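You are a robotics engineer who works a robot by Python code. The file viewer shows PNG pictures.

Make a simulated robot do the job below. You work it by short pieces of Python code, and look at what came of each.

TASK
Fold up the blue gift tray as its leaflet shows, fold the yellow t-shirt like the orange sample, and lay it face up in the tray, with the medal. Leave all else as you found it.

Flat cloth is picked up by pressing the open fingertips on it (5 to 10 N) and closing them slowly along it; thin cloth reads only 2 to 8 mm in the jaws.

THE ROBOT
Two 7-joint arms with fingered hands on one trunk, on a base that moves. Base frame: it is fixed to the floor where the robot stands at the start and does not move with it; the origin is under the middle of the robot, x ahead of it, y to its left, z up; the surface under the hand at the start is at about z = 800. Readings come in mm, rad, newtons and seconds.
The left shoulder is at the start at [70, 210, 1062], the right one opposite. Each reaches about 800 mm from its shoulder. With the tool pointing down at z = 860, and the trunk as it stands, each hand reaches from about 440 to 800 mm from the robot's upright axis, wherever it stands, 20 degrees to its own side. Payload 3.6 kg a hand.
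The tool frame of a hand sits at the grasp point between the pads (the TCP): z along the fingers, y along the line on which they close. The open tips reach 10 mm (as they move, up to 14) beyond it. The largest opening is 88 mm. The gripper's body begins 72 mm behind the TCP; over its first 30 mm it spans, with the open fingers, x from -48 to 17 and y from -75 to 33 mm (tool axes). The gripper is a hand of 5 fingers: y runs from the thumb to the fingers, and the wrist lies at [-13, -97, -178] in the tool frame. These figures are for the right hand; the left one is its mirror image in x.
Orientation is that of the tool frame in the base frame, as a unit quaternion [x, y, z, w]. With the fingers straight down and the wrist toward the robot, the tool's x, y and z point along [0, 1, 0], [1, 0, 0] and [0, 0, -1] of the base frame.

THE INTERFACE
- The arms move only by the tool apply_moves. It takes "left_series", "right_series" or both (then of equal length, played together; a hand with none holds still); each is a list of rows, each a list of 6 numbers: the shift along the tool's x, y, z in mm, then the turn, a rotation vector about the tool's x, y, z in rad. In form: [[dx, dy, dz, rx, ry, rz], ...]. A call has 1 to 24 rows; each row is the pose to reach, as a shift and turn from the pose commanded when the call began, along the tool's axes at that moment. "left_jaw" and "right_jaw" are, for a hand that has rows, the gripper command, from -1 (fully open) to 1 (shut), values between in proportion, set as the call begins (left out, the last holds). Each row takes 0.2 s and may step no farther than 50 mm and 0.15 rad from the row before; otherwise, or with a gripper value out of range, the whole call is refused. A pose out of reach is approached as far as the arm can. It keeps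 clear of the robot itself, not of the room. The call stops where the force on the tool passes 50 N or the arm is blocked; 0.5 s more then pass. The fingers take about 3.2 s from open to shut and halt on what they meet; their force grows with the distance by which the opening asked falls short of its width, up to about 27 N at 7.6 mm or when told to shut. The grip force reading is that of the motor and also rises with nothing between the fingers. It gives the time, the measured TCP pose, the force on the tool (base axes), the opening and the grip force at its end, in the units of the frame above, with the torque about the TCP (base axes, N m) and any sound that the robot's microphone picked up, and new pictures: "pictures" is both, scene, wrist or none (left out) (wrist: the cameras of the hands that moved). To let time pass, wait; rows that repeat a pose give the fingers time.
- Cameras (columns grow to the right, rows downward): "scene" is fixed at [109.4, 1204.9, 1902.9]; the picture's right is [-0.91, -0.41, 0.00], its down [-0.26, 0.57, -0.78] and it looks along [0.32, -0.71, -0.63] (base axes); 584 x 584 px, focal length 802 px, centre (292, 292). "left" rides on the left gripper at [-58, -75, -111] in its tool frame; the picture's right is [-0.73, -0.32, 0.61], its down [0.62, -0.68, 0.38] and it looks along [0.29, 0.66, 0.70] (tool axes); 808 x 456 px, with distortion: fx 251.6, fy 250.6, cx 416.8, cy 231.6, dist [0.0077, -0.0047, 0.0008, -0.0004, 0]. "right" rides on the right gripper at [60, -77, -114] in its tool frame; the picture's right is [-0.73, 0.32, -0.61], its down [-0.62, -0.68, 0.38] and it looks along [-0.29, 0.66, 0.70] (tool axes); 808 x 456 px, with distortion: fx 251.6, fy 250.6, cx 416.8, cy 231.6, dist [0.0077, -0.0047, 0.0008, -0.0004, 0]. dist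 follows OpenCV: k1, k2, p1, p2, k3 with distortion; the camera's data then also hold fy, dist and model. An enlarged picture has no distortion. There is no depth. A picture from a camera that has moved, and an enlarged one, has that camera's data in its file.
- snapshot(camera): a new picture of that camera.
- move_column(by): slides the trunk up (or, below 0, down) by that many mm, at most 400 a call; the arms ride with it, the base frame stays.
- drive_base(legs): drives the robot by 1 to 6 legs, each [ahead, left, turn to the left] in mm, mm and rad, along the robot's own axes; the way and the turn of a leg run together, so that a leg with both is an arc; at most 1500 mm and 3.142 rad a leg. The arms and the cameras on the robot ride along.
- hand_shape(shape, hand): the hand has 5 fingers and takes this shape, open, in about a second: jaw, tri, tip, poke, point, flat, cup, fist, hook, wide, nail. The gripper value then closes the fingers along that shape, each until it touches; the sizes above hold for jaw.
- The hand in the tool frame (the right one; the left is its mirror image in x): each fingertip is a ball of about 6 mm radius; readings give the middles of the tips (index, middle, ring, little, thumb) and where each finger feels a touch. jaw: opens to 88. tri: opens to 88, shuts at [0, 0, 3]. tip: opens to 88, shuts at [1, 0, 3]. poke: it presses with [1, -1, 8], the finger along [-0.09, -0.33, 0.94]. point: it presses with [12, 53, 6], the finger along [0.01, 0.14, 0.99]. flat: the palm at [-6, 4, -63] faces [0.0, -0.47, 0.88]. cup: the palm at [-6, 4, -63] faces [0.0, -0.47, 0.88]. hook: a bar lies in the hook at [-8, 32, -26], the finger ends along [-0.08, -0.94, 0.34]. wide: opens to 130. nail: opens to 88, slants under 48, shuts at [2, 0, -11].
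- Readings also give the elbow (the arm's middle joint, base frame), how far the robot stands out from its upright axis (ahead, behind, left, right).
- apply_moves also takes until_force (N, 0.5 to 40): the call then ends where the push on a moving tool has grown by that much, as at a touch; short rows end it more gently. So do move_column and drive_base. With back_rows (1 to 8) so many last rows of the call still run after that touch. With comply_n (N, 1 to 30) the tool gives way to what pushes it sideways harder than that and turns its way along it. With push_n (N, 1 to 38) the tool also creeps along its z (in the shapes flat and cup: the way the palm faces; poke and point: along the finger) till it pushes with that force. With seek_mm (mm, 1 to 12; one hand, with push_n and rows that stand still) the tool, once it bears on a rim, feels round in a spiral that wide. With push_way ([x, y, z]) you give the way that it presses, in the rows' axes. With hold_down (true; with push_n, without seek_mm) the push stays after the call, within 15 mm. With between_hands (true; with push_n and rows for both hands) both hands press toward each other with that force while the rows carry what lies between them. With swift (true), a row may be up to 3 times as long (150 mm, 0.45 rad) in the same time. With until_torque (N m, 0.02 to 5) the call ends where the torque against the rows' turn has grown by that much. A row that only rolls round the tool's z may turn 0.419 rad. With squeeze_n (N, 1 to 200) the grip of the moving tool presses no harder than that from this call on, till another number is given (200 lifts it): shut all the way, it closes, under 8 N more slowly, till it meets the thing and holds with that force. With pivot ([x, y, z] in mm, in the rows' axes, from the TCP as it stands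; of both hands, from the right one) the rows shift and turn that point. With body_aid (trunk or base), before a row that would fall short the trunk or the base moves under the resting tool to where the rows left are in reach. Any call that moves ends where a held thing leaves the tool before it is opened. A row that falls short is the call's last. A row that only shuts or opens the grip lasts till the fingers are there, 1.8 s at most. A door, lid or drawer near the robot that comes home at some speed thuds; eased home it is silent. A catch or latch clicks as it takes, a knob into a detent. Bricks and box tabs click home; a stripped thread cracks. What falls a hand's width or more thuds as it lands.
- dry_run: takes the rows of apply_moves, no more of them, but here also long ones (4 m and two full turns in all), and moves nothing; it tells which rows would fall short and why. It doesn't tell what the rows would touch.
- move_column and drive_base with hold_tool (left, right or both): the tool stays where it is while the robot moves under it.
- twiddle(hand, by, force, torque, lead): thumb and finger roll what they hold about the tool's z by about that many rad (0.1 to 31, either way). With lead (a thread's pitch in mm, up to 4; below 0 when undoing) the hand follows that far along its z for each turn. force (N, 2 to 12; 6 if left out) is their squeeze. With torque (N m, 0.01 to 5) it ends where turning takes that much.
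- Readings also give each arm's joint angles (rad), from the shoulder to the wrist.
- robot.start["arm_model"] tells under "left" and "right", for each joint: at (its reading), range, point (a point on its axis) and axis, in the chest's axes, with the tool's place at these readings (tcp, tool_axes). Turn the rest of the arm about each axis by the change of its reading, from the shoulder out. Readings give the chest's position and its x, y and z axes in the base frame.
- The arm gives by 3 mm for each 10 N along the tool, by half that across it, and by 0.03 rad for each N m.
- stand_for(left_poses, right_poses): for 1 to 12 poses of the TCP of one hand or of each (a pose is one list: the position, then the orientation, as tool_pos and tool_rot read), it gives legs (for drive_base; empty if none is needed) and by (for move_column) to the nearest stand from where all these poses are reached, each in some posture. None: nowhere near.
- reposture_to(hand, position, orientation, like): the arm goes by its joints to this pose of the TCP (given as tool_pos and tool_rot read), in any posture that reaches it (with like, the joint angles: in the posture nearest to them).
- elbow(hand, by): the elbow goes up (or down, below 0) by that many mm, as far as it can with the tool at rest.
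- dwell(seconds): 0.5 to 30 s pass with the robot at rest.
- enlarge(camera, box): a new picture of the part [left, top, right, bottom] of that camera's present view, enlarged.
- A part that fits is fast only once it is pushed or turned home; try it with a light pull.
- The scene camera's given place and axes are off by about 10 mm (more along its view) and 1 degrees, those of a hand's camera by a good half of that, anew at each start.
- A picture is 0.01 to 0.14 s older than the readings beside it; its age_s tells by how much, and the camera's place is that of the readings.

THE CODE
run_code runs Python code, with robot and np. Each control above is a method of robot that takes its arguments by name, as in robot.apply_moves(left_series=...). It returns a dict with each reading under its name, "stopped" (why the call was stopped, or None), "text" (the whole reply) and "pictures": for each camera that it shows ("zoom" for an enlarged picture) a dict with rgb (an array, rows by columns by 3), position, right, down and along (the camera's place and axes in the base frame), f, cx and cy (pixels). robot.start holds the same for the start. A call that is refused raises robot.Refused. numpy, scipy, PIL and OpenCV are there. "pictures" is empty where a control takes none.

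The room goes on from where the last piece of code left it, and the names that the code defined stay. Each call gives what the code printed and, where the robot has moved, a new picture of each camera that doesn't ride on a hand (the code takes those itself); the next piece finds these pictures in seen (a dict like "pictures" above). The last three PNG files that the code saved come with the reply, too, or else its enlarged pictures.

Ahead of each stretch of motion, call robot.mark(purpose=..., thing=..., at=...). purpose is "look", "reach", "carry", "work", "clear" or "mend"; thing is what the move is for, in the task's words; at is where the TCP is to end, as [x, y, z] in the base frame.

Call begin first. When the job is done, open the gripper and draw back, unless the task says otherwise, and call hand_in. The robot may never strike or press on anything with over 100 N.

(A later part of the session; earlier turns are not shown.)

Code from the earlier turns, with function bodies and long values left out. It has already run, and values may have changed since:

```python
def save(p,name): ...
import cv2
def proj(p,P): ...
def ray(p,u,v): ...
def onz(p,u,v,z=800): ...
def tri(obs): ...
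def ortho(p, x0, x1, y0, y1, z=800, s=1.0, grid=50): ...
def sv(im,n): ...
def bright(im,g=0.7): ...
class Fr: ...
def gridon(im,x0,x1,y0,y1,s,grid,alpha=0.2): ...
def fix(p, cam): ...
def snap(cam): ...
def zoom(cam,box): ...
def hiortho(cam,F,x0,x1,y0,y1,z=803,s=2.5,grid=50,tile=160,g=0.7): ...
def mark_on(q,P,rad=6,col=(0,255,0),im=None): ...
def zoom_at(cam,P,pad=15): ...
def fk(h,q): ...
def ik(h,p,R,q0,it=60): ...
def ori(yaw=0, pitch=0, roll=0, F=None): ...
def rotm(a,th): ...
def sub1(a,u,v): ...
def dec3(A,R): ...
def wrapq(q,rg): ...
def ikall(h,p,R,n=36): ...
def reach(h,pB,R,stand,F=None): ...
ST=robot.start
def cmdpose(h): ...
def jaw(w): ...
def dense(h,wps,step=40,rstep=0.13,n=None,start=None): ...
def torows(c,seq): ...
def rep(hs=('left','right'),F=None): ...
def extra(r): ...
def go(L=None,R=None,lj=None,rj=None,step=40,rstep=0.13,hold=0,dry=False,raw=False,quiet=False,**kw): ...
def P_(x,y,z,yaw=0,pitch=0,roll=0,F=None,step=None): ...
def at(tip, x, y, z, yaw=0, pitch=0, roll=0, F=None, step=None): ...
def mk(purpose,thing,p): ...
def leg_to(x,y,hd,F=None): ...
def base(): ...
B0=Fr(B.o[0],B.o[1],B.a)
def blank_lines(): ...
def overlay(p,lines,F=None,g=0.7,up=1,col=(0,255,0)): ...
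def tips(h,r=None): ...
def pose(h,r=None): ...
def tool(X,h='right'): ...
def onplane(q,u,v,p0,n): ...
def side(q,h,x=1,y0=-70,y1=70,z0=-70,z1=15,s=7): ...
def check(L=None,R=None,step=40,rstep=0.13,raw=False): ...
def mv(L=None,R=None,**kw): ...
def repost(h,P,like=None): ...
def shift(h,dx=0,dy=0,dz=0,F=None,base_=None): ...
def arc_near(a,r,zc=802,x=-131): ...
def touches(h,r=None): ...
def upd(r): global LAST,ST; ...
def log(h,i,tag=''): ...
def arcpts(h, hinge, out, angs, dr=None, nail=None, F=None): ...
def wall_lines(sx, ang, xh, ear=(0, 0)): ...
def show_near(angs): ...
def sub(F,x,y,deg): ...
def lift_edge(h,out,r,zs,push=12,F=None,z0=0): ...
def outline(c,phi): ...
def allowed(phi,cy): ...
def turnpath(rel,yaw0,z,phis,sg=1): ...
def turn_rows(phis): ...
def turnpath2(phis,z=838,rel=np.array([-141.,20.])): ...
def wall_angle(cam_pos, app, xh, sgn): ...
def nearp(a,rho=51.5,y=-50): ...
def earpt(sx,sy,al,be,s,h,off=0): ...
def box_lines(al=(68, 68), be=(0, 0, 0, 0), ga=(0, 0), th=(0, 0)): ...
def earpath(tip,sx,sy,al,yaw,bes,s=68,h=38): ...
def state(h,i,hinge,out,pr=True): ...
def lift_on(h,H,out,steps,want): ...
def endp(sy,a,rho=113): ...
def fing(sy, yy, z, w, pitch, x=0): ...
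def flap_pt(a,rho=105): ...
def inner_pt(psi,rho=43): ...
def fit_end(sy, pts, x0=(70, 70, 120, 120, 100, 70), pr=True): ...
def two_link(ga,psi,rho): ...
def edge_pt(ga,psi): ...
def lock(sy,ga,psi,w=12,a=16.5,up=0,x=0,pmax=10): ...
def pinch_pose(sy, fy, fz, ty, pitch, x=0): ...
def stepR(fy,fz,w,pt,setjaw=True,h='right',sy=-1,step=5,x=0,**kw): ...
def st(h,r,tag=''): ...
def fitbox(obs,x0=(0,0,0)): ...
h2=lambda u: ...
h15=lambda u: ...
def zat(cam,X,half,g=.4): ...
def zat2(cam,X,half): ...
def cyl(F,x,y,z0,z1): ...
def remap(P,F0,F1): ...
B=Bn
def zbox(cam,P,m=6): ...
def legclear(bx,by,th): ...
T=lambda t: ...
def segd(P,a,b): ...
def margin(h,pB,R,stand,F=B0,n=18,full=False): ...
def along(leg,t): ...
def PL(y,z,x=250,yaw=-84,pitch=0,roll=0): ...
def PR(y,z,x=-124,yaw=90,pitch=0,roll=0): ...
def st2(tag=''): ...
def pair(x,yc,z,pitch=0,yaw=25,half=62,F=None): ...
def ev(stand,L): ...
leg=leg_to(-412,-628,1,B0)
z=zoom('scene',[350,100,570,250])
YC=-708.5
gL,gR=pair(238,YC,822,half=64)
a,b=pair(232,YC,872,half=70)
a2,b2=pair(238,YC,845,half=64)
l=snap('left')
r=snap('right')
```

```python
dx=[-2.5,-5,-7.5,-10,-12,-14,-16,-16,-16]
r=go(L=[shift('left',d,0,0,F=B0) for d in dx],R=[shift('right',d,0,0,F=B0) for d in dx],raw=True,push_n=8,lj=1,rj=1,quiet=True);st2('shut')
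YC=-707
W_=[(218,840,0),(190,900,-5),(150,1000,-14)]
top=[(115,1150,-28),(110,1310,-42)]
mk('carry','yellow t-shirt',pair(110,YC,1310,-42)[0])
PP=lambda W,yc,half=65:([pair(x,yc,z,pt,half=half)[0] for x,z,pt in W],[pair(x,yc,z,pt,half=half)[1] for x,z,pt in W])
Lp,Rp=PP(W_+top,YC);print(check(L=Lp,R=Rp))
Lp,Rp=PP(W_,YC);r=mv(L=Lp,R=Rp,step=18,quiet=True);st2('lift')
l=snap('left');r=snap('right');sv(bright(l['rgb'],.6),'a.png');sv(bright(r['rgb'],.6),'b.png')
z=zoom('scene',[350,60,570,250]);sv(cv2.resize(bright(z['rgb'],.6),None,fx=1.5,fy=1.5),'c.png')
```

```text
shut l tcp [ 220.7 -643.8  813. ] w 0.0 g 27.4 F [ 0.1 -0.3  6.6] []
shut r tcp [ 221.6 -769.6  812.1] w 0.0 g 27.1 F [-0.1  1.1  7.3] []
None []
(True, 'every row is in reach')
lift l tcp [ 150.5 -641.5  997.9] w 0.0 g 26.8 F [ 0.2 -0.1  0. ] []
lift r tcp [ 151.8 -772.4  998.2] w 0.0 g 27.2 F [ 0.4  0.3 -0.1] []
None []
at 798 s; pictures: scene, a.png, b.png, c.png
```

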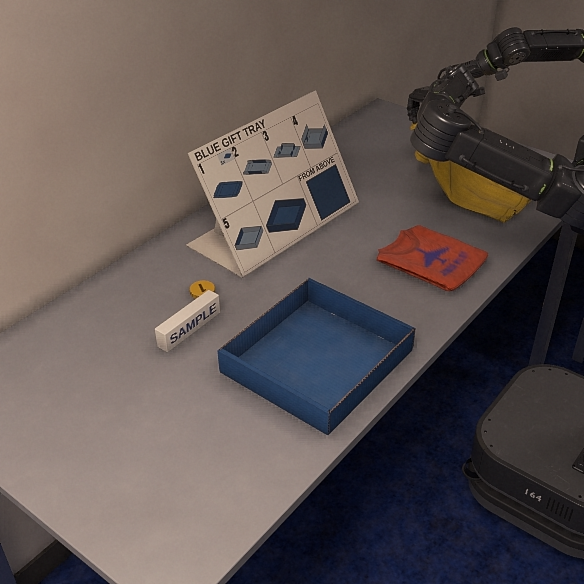

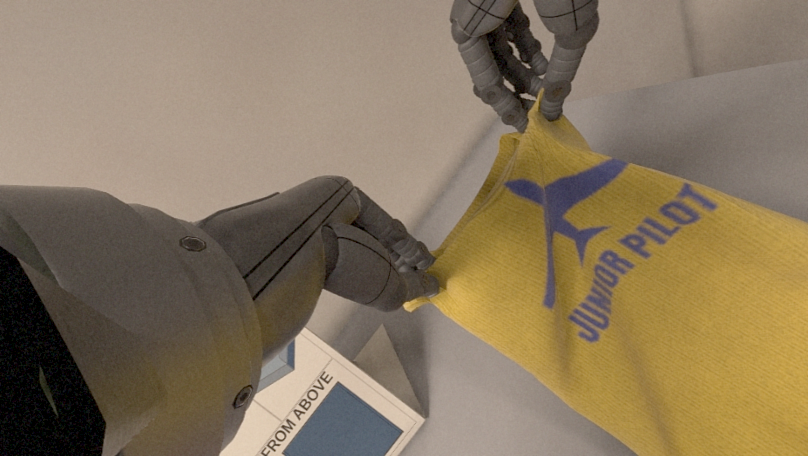

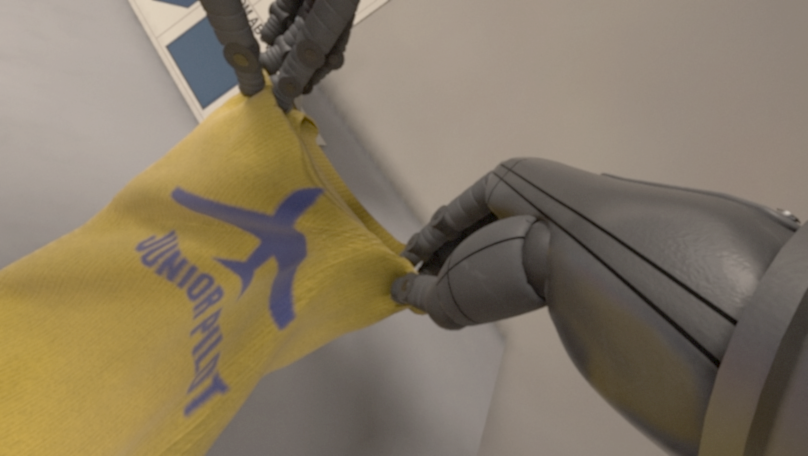

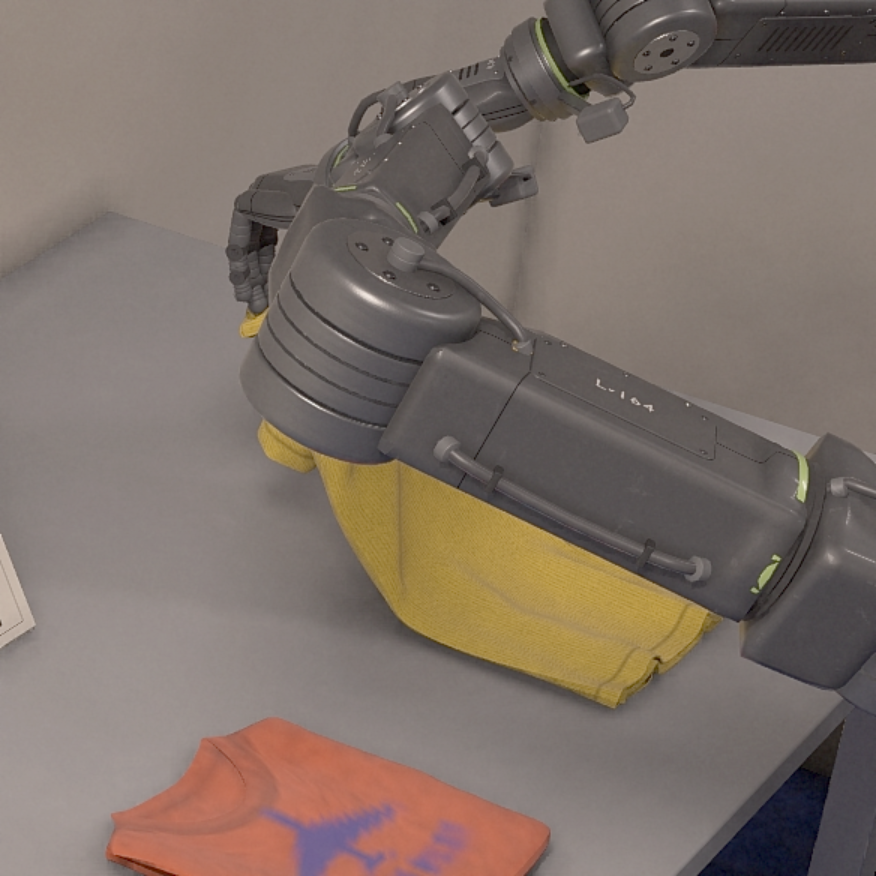

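```python
Lp,Rp=PP([(115,1150,-28),(110,1295,-42)],YC);r=mv(L=Lp,R=Rp,step=22,hold=2,quiet=True);st2('lift');rep(F=B0)
l=snap('left');r=snap('right');sv(bright(l['rgb'],.6),'a.png');sv(bright(r['rgb'],.6),'b.png')
z=zoom('scene',[370,0,570,220]);sv(cv2.resize(bright(z['rgb'],.6),None,fx=1.5,fy=1.5),'c.png')
```

```text
lift l tcp [ 109.5 -641.  1294.8] w 0.0 g 26.9 F [0.4 0.4 0.4] []
lift r tcp [ 108.7 -772.4 1294.7] w 0.0 g 26.8 F [0.8 0.5 1.4] []
None []
L tcp [ 109.5 -641.  1294.8] y [ 0.67 -0.31  0.67] z [ 0.61 -0.29 -0.74] F [0.4 0.4 0.4] w 0.0 g 26.9 q [ 2.36  0.55 -1.54  1.76  1.18 -1.    1.11]
R tcp [ 108.7 -772.4 1294.7] y [0.67 0.31 0.67] z [ 0.61  0.29 -0.74] F [0.8 0.5 1.4] w 0.0 g 26.8 q [ 2.12  0.93 -1.23  1.86  1.33 -1.05  0.7 ]
at 804 s; pictures: scene, a.png, b.png, c.png
```

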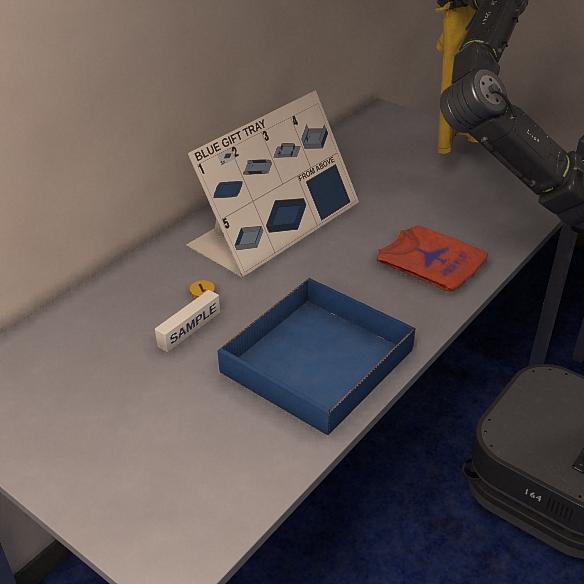

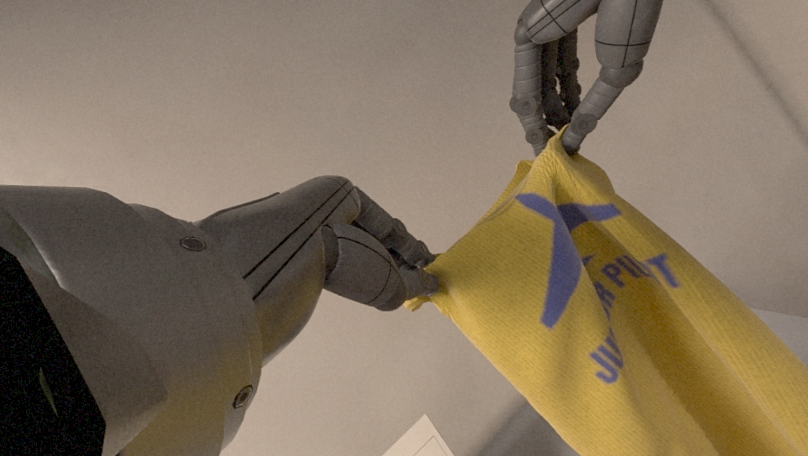

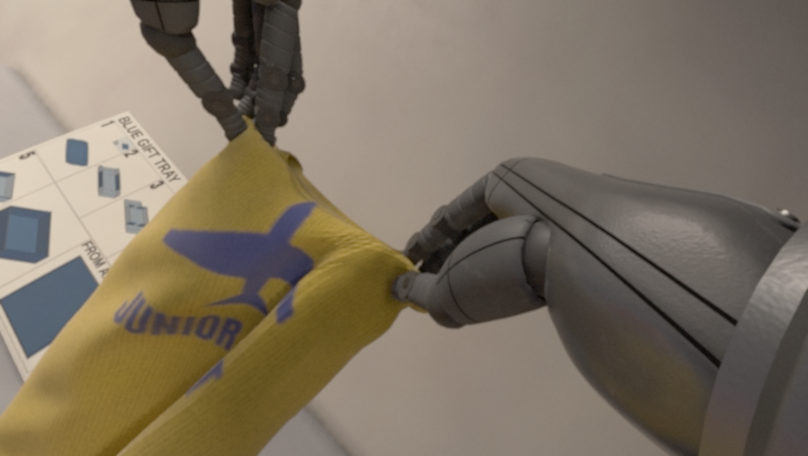

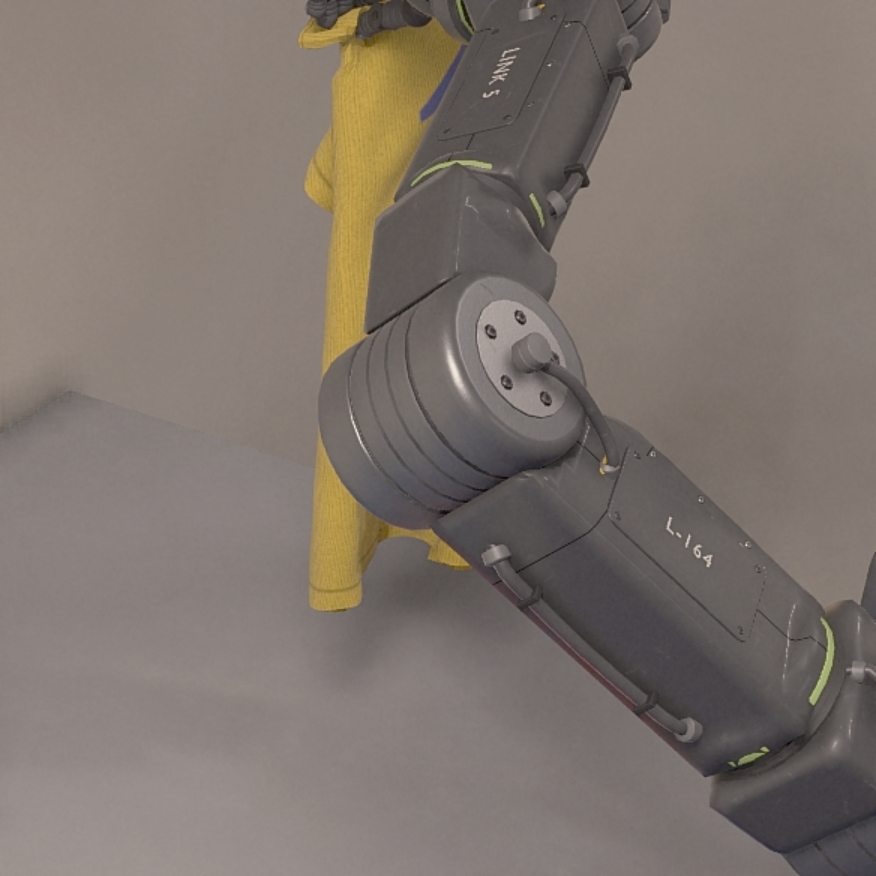

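```python
Lp,Rp=PP([(110,1295,-42)],YC,half=70);r=go(L=Lp,R=Rp,step=2.5,quiet=True);st2('spread')
l=snap('left');sv(bright(l['rgb'],.6),'a.png')
# hands are 79 mm right of the base's middle: centre them on the way by choosing the stand
legs=[leg_to(-625,-330,0,B0)]
RB=Fr(*ST['robot x, y, heading']);print(RB.l(pose('left')[0]).round(0),RB.l(pose('right')[0]).round(0),B0.l(ST['left_elbow']).round(0),B0.l(ST['right_elbow']).round(0))
z=zoom('scene',[400,0,520,170]);sv(cv2.resize(bright(z['rgb'],.6),None,fx=1.5,fy=1.5),'c.png')
for u,v in [(445,154),(474,145)]:
    c=B0.l(z['position']);d=B0.l(onz(seen['scene'] if False else snap('scene'),u,v,900))-c
    print([(c+(xx-c[0])/d[0]*d).round(0) for xx in (100,130)])
```

```text
spread l tcp [ 110.2 -636.7 1295.3] w 0.0 g 26.7 F [ 0.5 -1.2  1. ] []
spread r tcp [ 109.7 -776.7 1295.6] w 0.0 g 27.1 F [0.6 1.8 1.5] []
None []
[ 522.  -10. 1295.] [ 521. -150. 1296.] [-147. -282. 1264.] [ -171. -1070.  1185.]
[array([ 100., -677.,  901.]), array([ 130., -737.,  865.])]
[array([ 100., -840.,  857.]), array([ 130., -906.,  819.])]
at 806 s; pictures: scene, a.png, c.png
```

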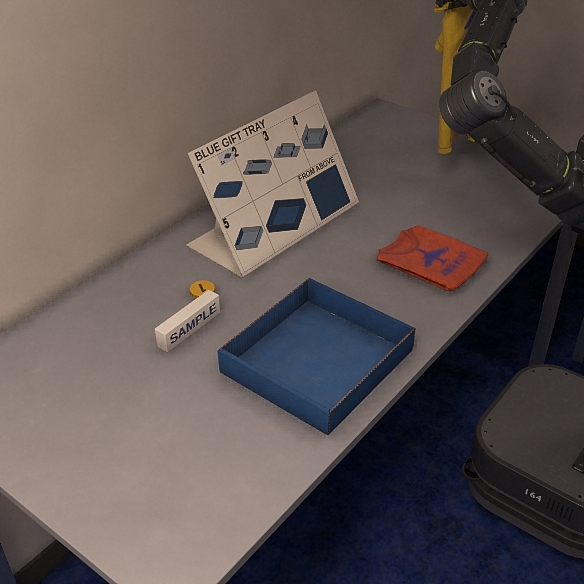

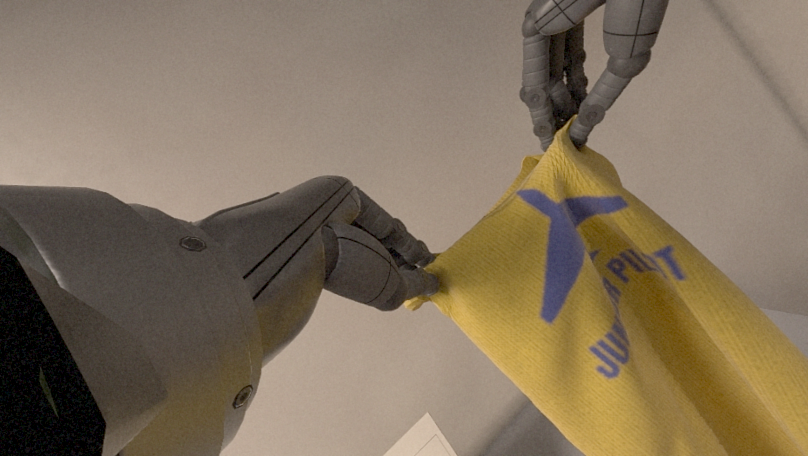

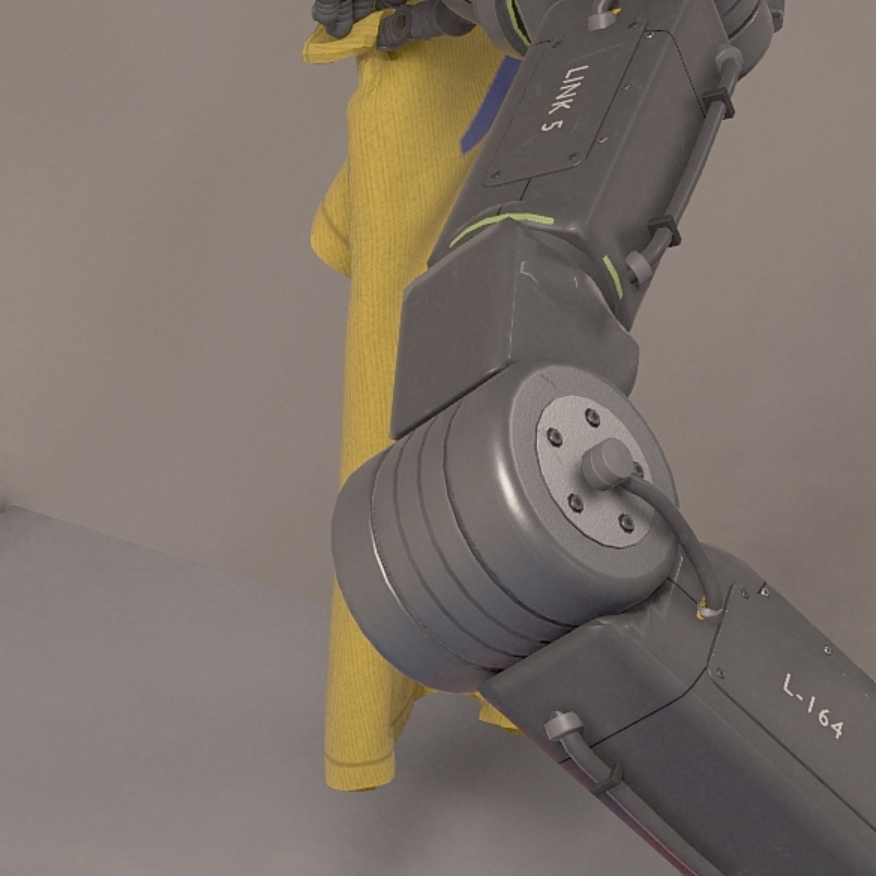

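```python
mk('carry','yellow t-shirt',pair(-118,-8,1295,-42)[0])
r=upd(robot.drive_base(legs=[leg_to(-635,72,0,B0)]));print(r['stopped']);print(B0.l([*ST['robot x, y, heading'][:2],0]).round(0),np.degrees(ST['robot x, y, heading'][2]-B0.a));st2()
l=snap('left');r=snap('right');sv(bright(l['rgb'],.6),'a.png');sv(bright(r['rgb'],.6),'b.png')
z=zoom('scene',[200,100,520,450]);sv(overlay(z,box_lines(al=(89,89),be=(90,90,90,90),ga=(90,90),th=(180,180)),g=.6,up=2),'c.png')
```

```text
None
[-641.   81.    0.] -0.724469508857884
 l tcp [-118.7   63.7 1294.7] w 0.0 g 27.3 F [ 0.4 -0.6  0.5] []
 r tcp [-121.   -75.6 1295.3] w 0.0 g 26.8 F [1.  1.5 1.6] []
None []
at 812 s; pictures: scene, a.png, b.png, c.png
```

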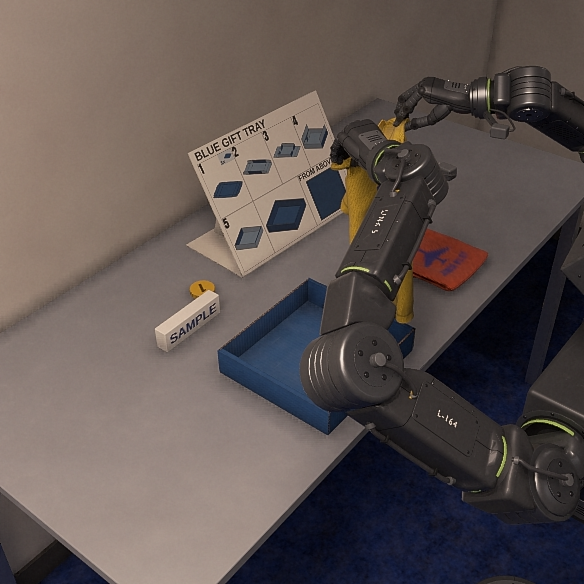

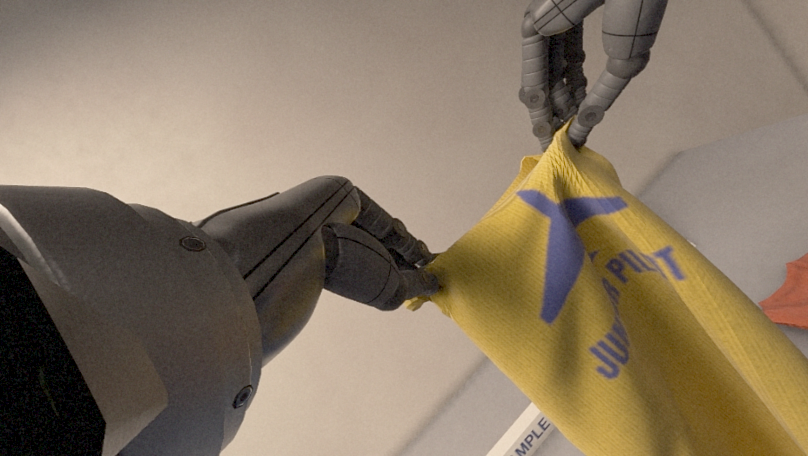

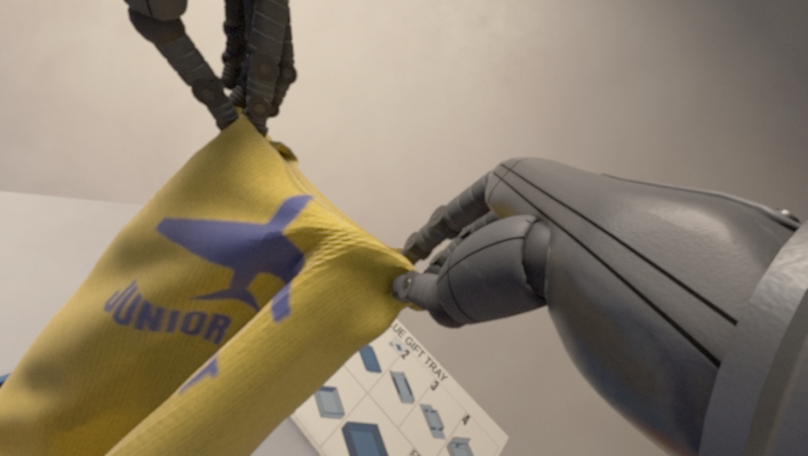

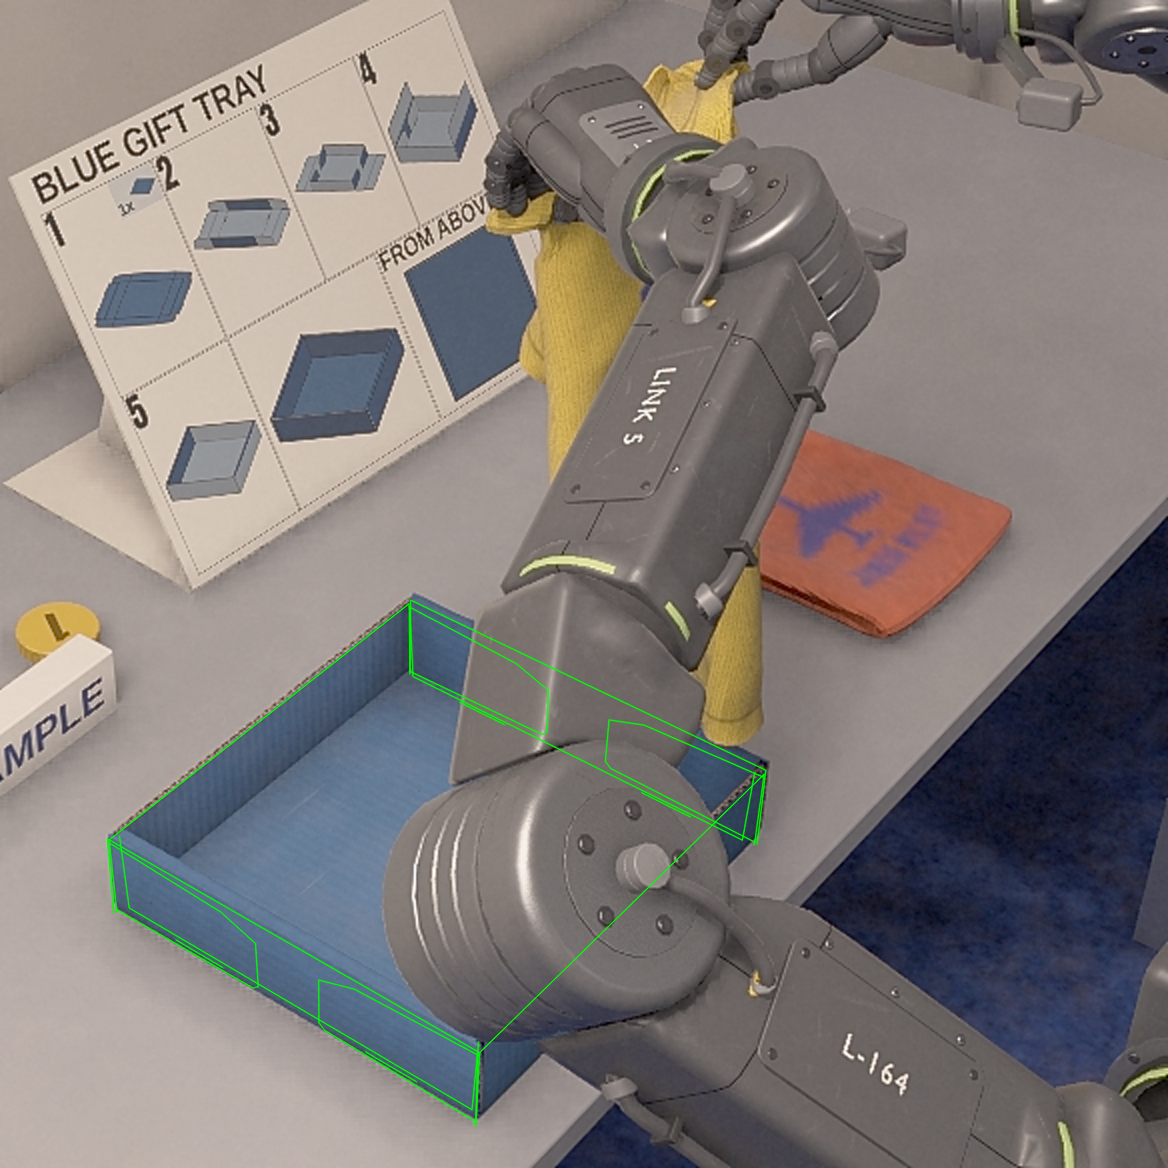

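```python
print(B0.l(onz(z,h2(733),h2(742),905)).round(0))
def PP2(W,half=69.5): return [pair(x,y,z,pt,half=half)[0] for x,y,z,pt in W],[pair(x,y,z,pt,half=half)[1] for x,y,z,pt in W]
YT=42
W1=[(-40,35,1285,-40),(30,YT,1250,-34),(50,YT,1205,-29)]
W2=[(-140,YT,997,-10)];W3=[(-60,YT,905,-3),(-4,YT,840,0)]
Lp,Rp=PP2(W1+W2+W3);print(check(L=Lp,R=Rp))
mk('carry','yellow t-shirt',Lp[-1])
Lp,Rp=PP2(W1);r=mv(L=Lp,R=Rp,step=18,hold=2,quiet=True);st2()
z=zoom('scene',[200,100,520,450]);sv(overlay(z,[[(x,y,803) for x,y in [(105,80),(105,-96),(-108,-96),(-108,80),(105,80)]]],g=.6,up=2),'c.png')
```

```text
[-174.  -55.  905.]
(True, 'every row is in reach')
 l tcp [  49.3  112.  1205.6] w 0.0 g 26.5 F [-0.1 -0.1  0.7] []
 r tcp [  49.3  -27.  1205.9] w 0.0 g 26.8 F [1.  1.4 1.3] []
None []
at 816 s; pictures: scene, c.png
```

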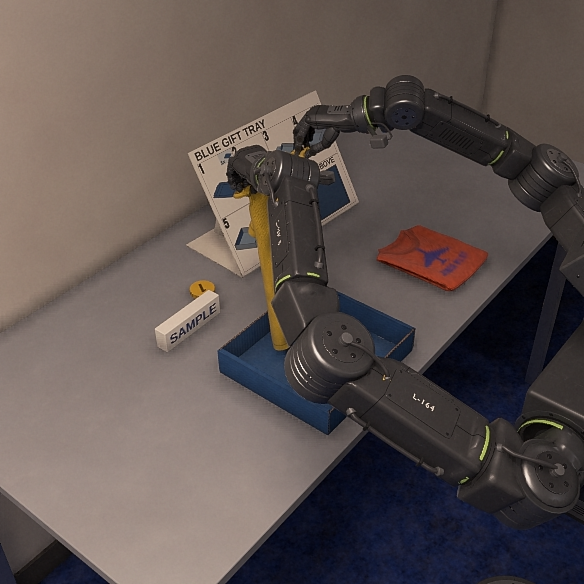

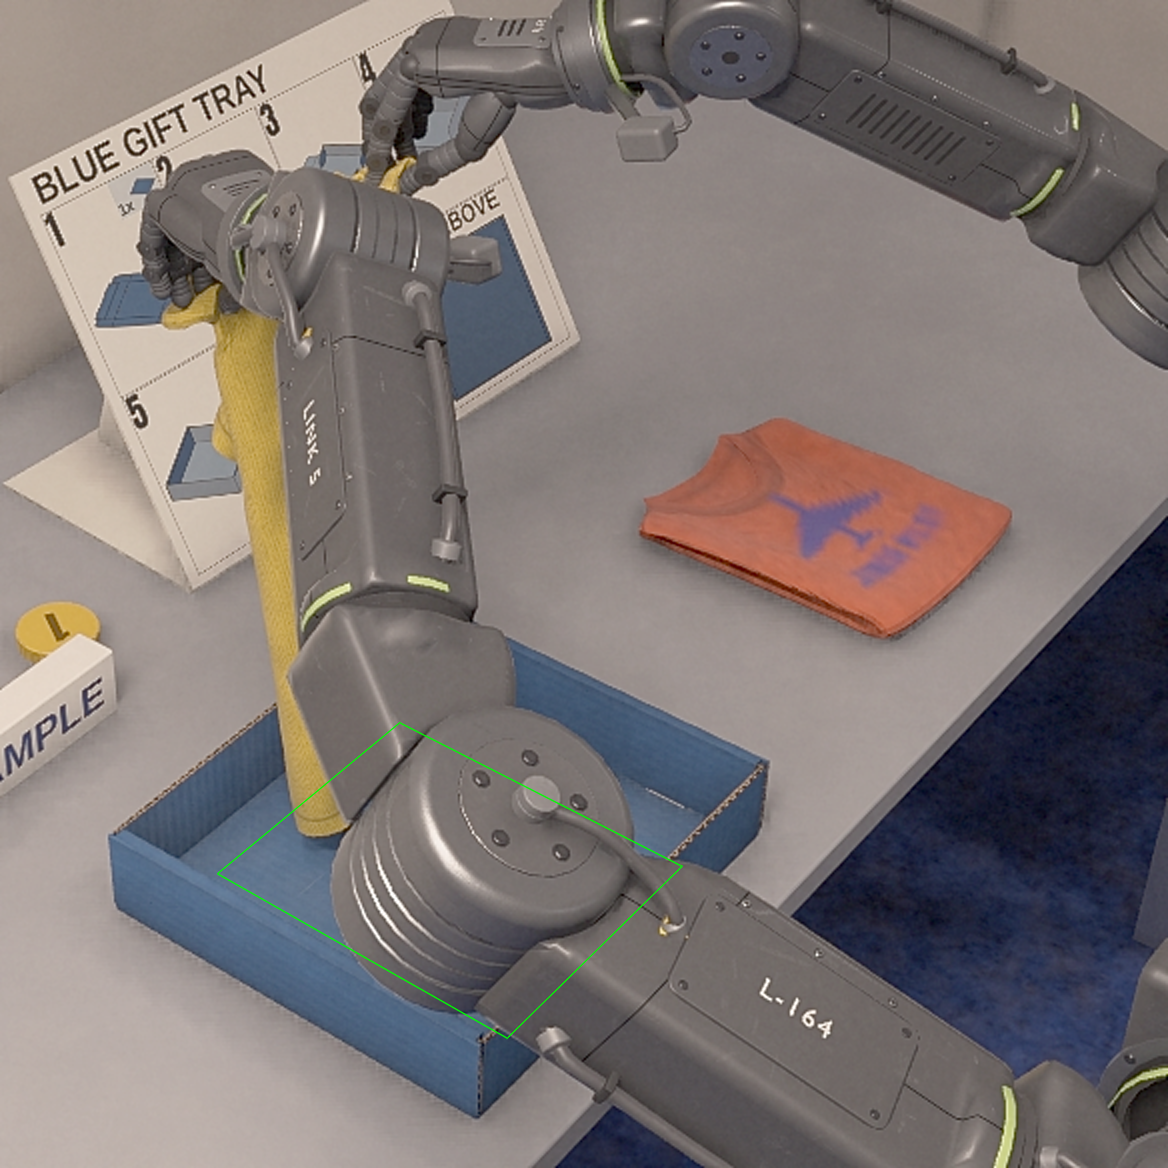

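```python
print(B.l(onz(z,h2(322),h2(836),818)).round(0))
W2=[(72,YT,1196,-28),(60,YT,1178,-27),(-30,YT,1090,-19)]
Lp,Rp=PP2(W2);r=mv(L=Lp,R=Rp,step=14,quiet=True);st2()
z=zoom('scene',[200,200,440,450]);sv(overlay(z,[[(x,y,803) for x,y in [(105,80),(105,-96),(-108,-96),(-108,80),(105,80)]]],g=.6,up=2),'c.png')
l=snap('left');r=snap('right');sv(bright(l['rgb'],.6),'a.png');sv(bright(r['rgb'],.6),'b.png')
```

```text
[ 66.  29. 818.]
 l tcp [ -29.7  111.3 1089.8] w 0.0 g 26.7 F [ 0.5 -0.5 -0.4] []
 r tcp [ -29.3  -27.3 1089.2] w 0.0 g 27.5 F [1.  1.7 0.4] []
None []
at 820 s; pictures: scene, c.png, a.png, b.png
```

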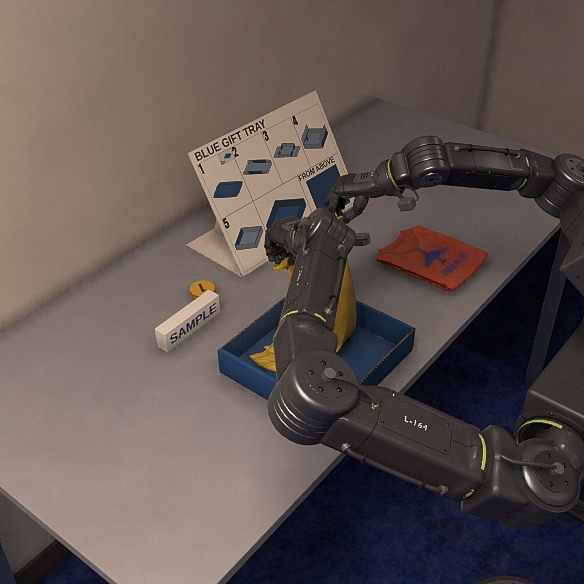

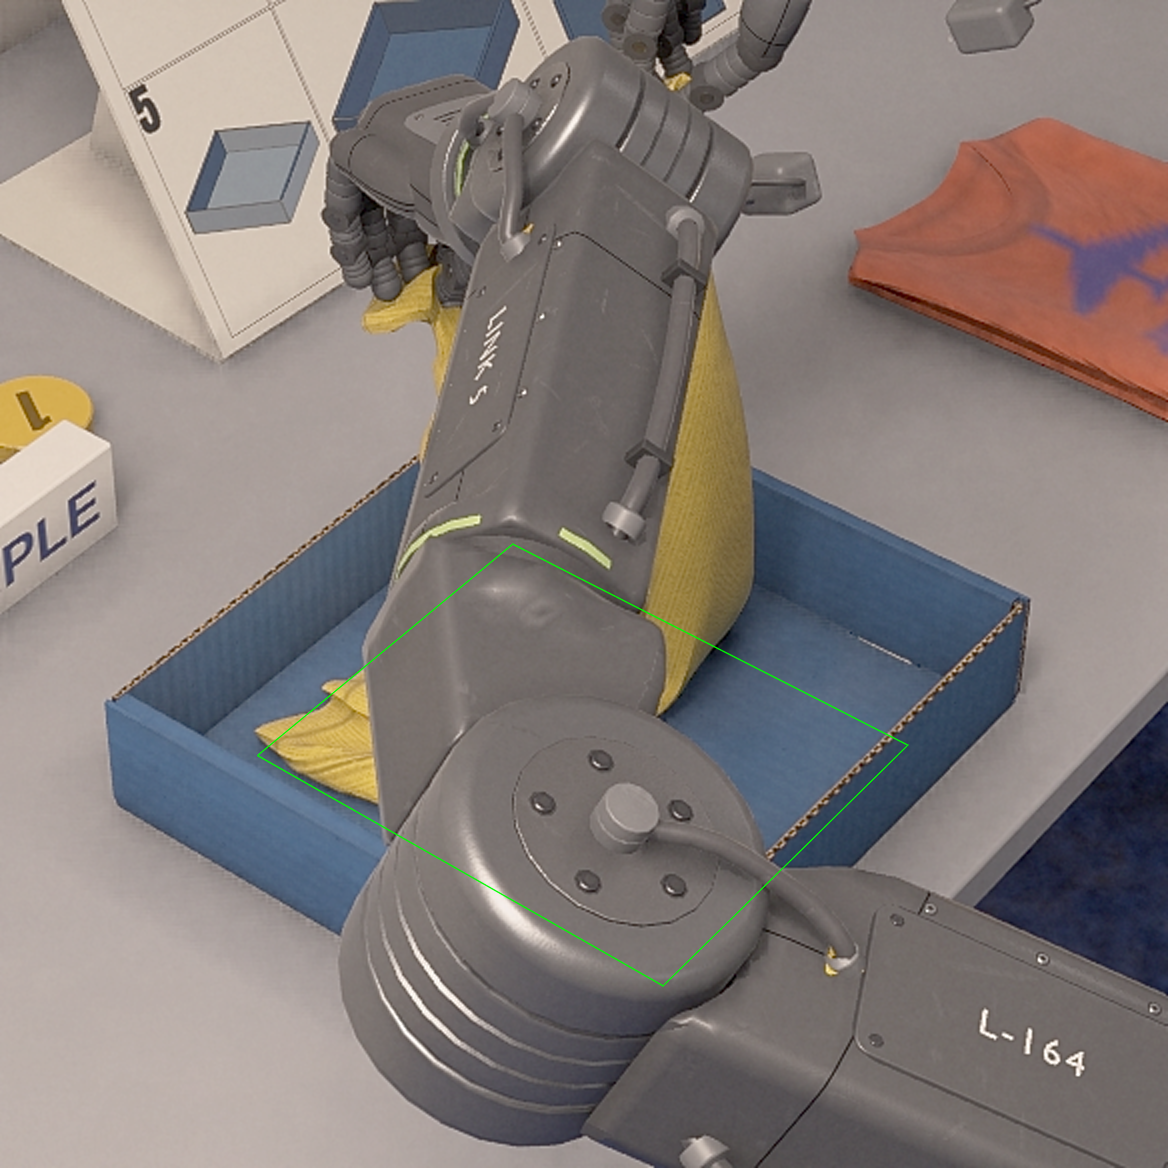

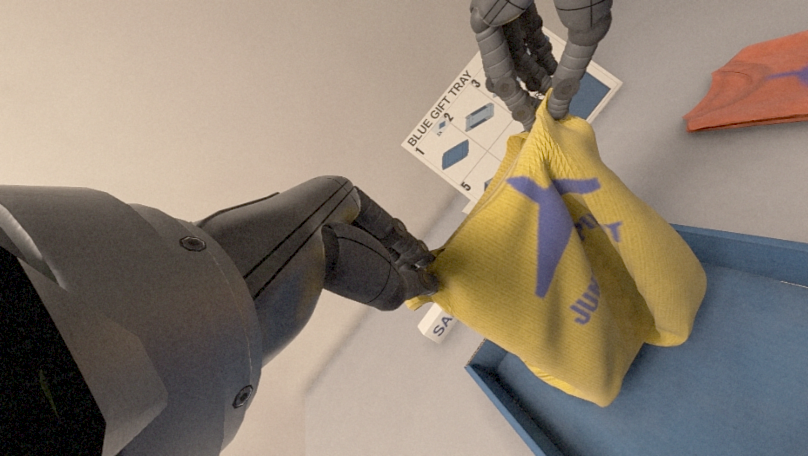

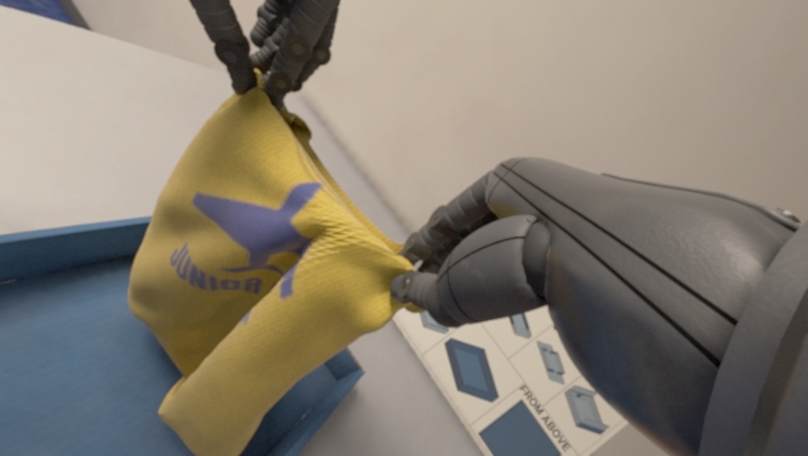

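```python
for u,v in [(605,405),(690,335),(645,343),(706,285),(522,360)]: print(B.l(onz(l,u,v,812)).round(0),end=' ')
Lp,Rp=PP2([(-138,YT,992,-10)]);r=mv(L=Lp,R=Rp,step=14,quiet=True);print();st2()
z=zoom('scene',[200,200,440,450]);sv(overlay(z,[[(x,y,803) for x,y in [(105,80),(105,-96),(-108,-96),(-108,80),(105,80)]]],g=.6,up=2),'c.png')
l=snap('left');r=snap('right');sv(bright(l['rgb'],.6),'a.png');sv(bright(r['rgb'],.6),'b.png')
```

```text
[  1.  57. 812.] [-25. -52. 812.] [  1. -23. 812.] [ -15. -110.  812.] [100.  79. 812.] 
 l tcp [-137.9  110.4  991.7] w 0.0 g 27.0 F [ 0.7 -1.5  0.5] []
 r tcp [-138.2  -28.5  992.2] w 0.0 g 27.6 F [0.8 1.2 0.1] []
None []
at 823 s; pictures: scene, c.png, a.png, b.png
```

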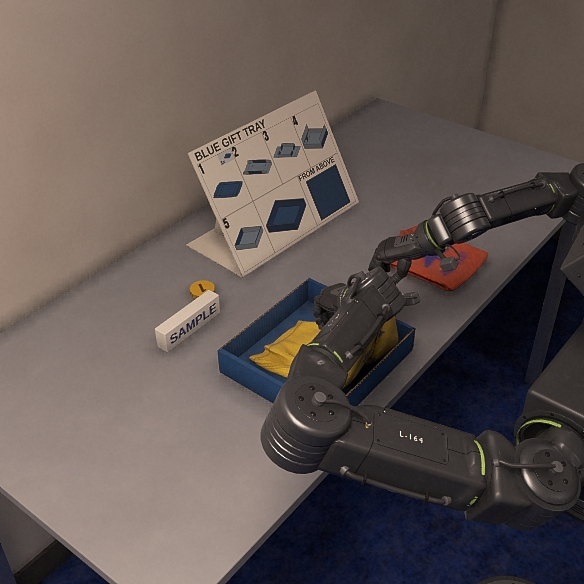

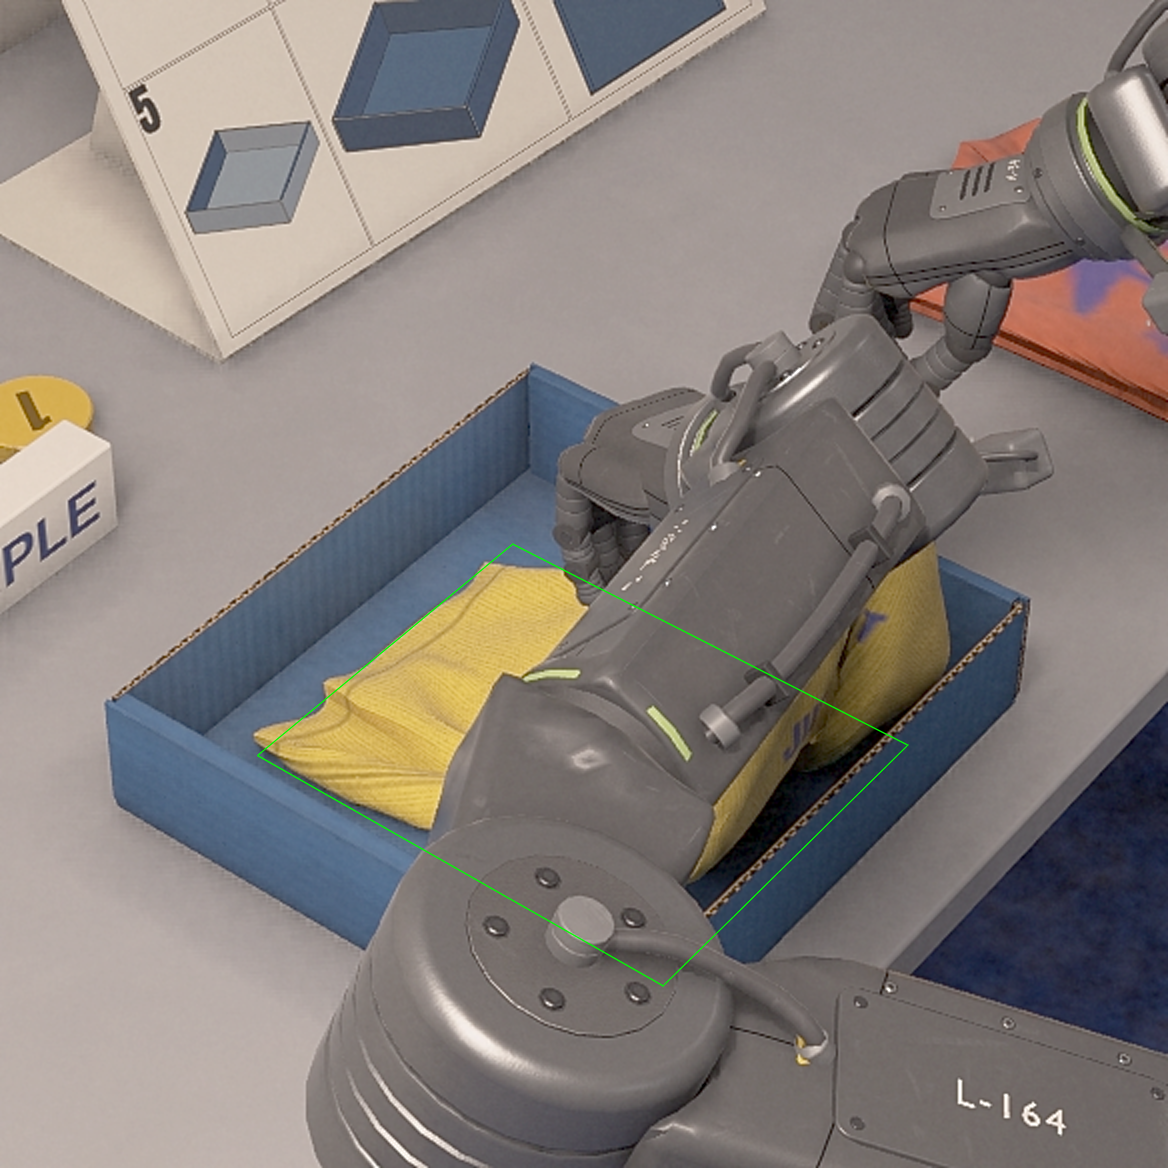

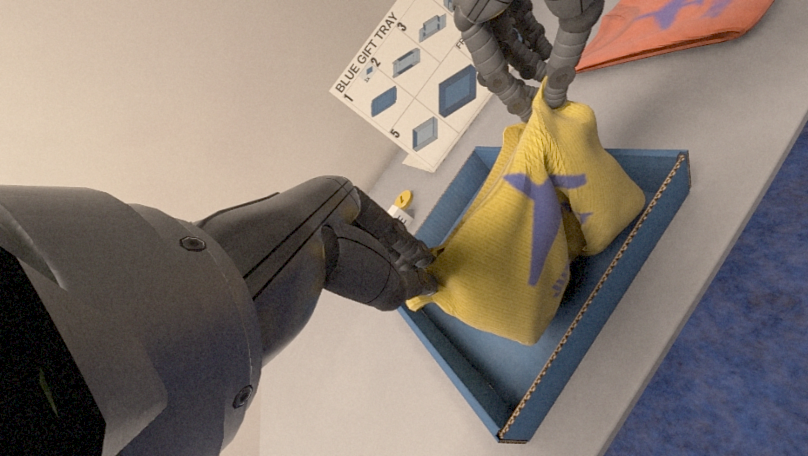

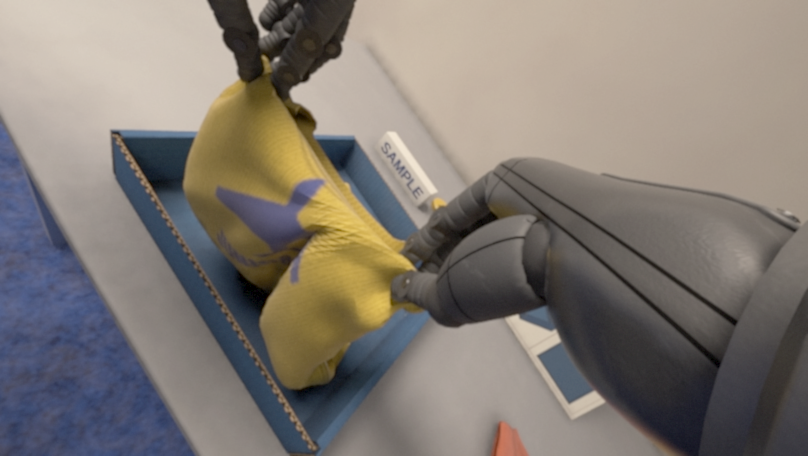

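```python
zl=zoom('left',[400,70,700,380]);sv(bright(zl['rgb'],.6),'a.png')
zr=zoom('right',[150,50,450,410]);sv(bright(zr['rgb'],.6),'b.png')
z=zoom('scene',[240,290,420,400]);sv(cv2.resize(bright(z['rgb'],.6),None,fx=1.8,fy=1.8),'c.png')
for u,v in [(532,345),(645,200),(585,255),(565,290),(470,325)]: print([B.l(onz(l,u,v,zz)).round(0) for zz in (815,850)])
for u,v in [(185,190),(290,388),(262,320),(268,288),(335,375)]: print([B.l(onz(r,u,v,zz)).round(0) for zz in (815,850)])
```

```text
[array([-95.,  64., 815.]), array([-110.,   62.,  850.])]
[array([-109., -123.,  815.]), array([-122., -102.,  850.])]
[array([-90., -46., 815.]), array([-106.,  -35.,  850.])]
[array([-92.,  -3., 815.]), array([-108.,    3.,  850.])]
[array([-22.,  91., 815.]), array([-46.,  86., 850.])]
[array([-93., 109., 815.]), array([-106.,   86.,  850.])]
[array([-107., -104.,  815.]), array([-118.,  -99.,  850.])]
[array([-97., -40., 815.]), array([-110.,  -43.,  850.])]
[array([-78., -15., 815.]), array([-93., -22., 850.])]
[array([ -69., -124.,  815.]), array([ -86., -116.,  850.])]
at 823 s; pictures: a.png, b.png, c.png
```

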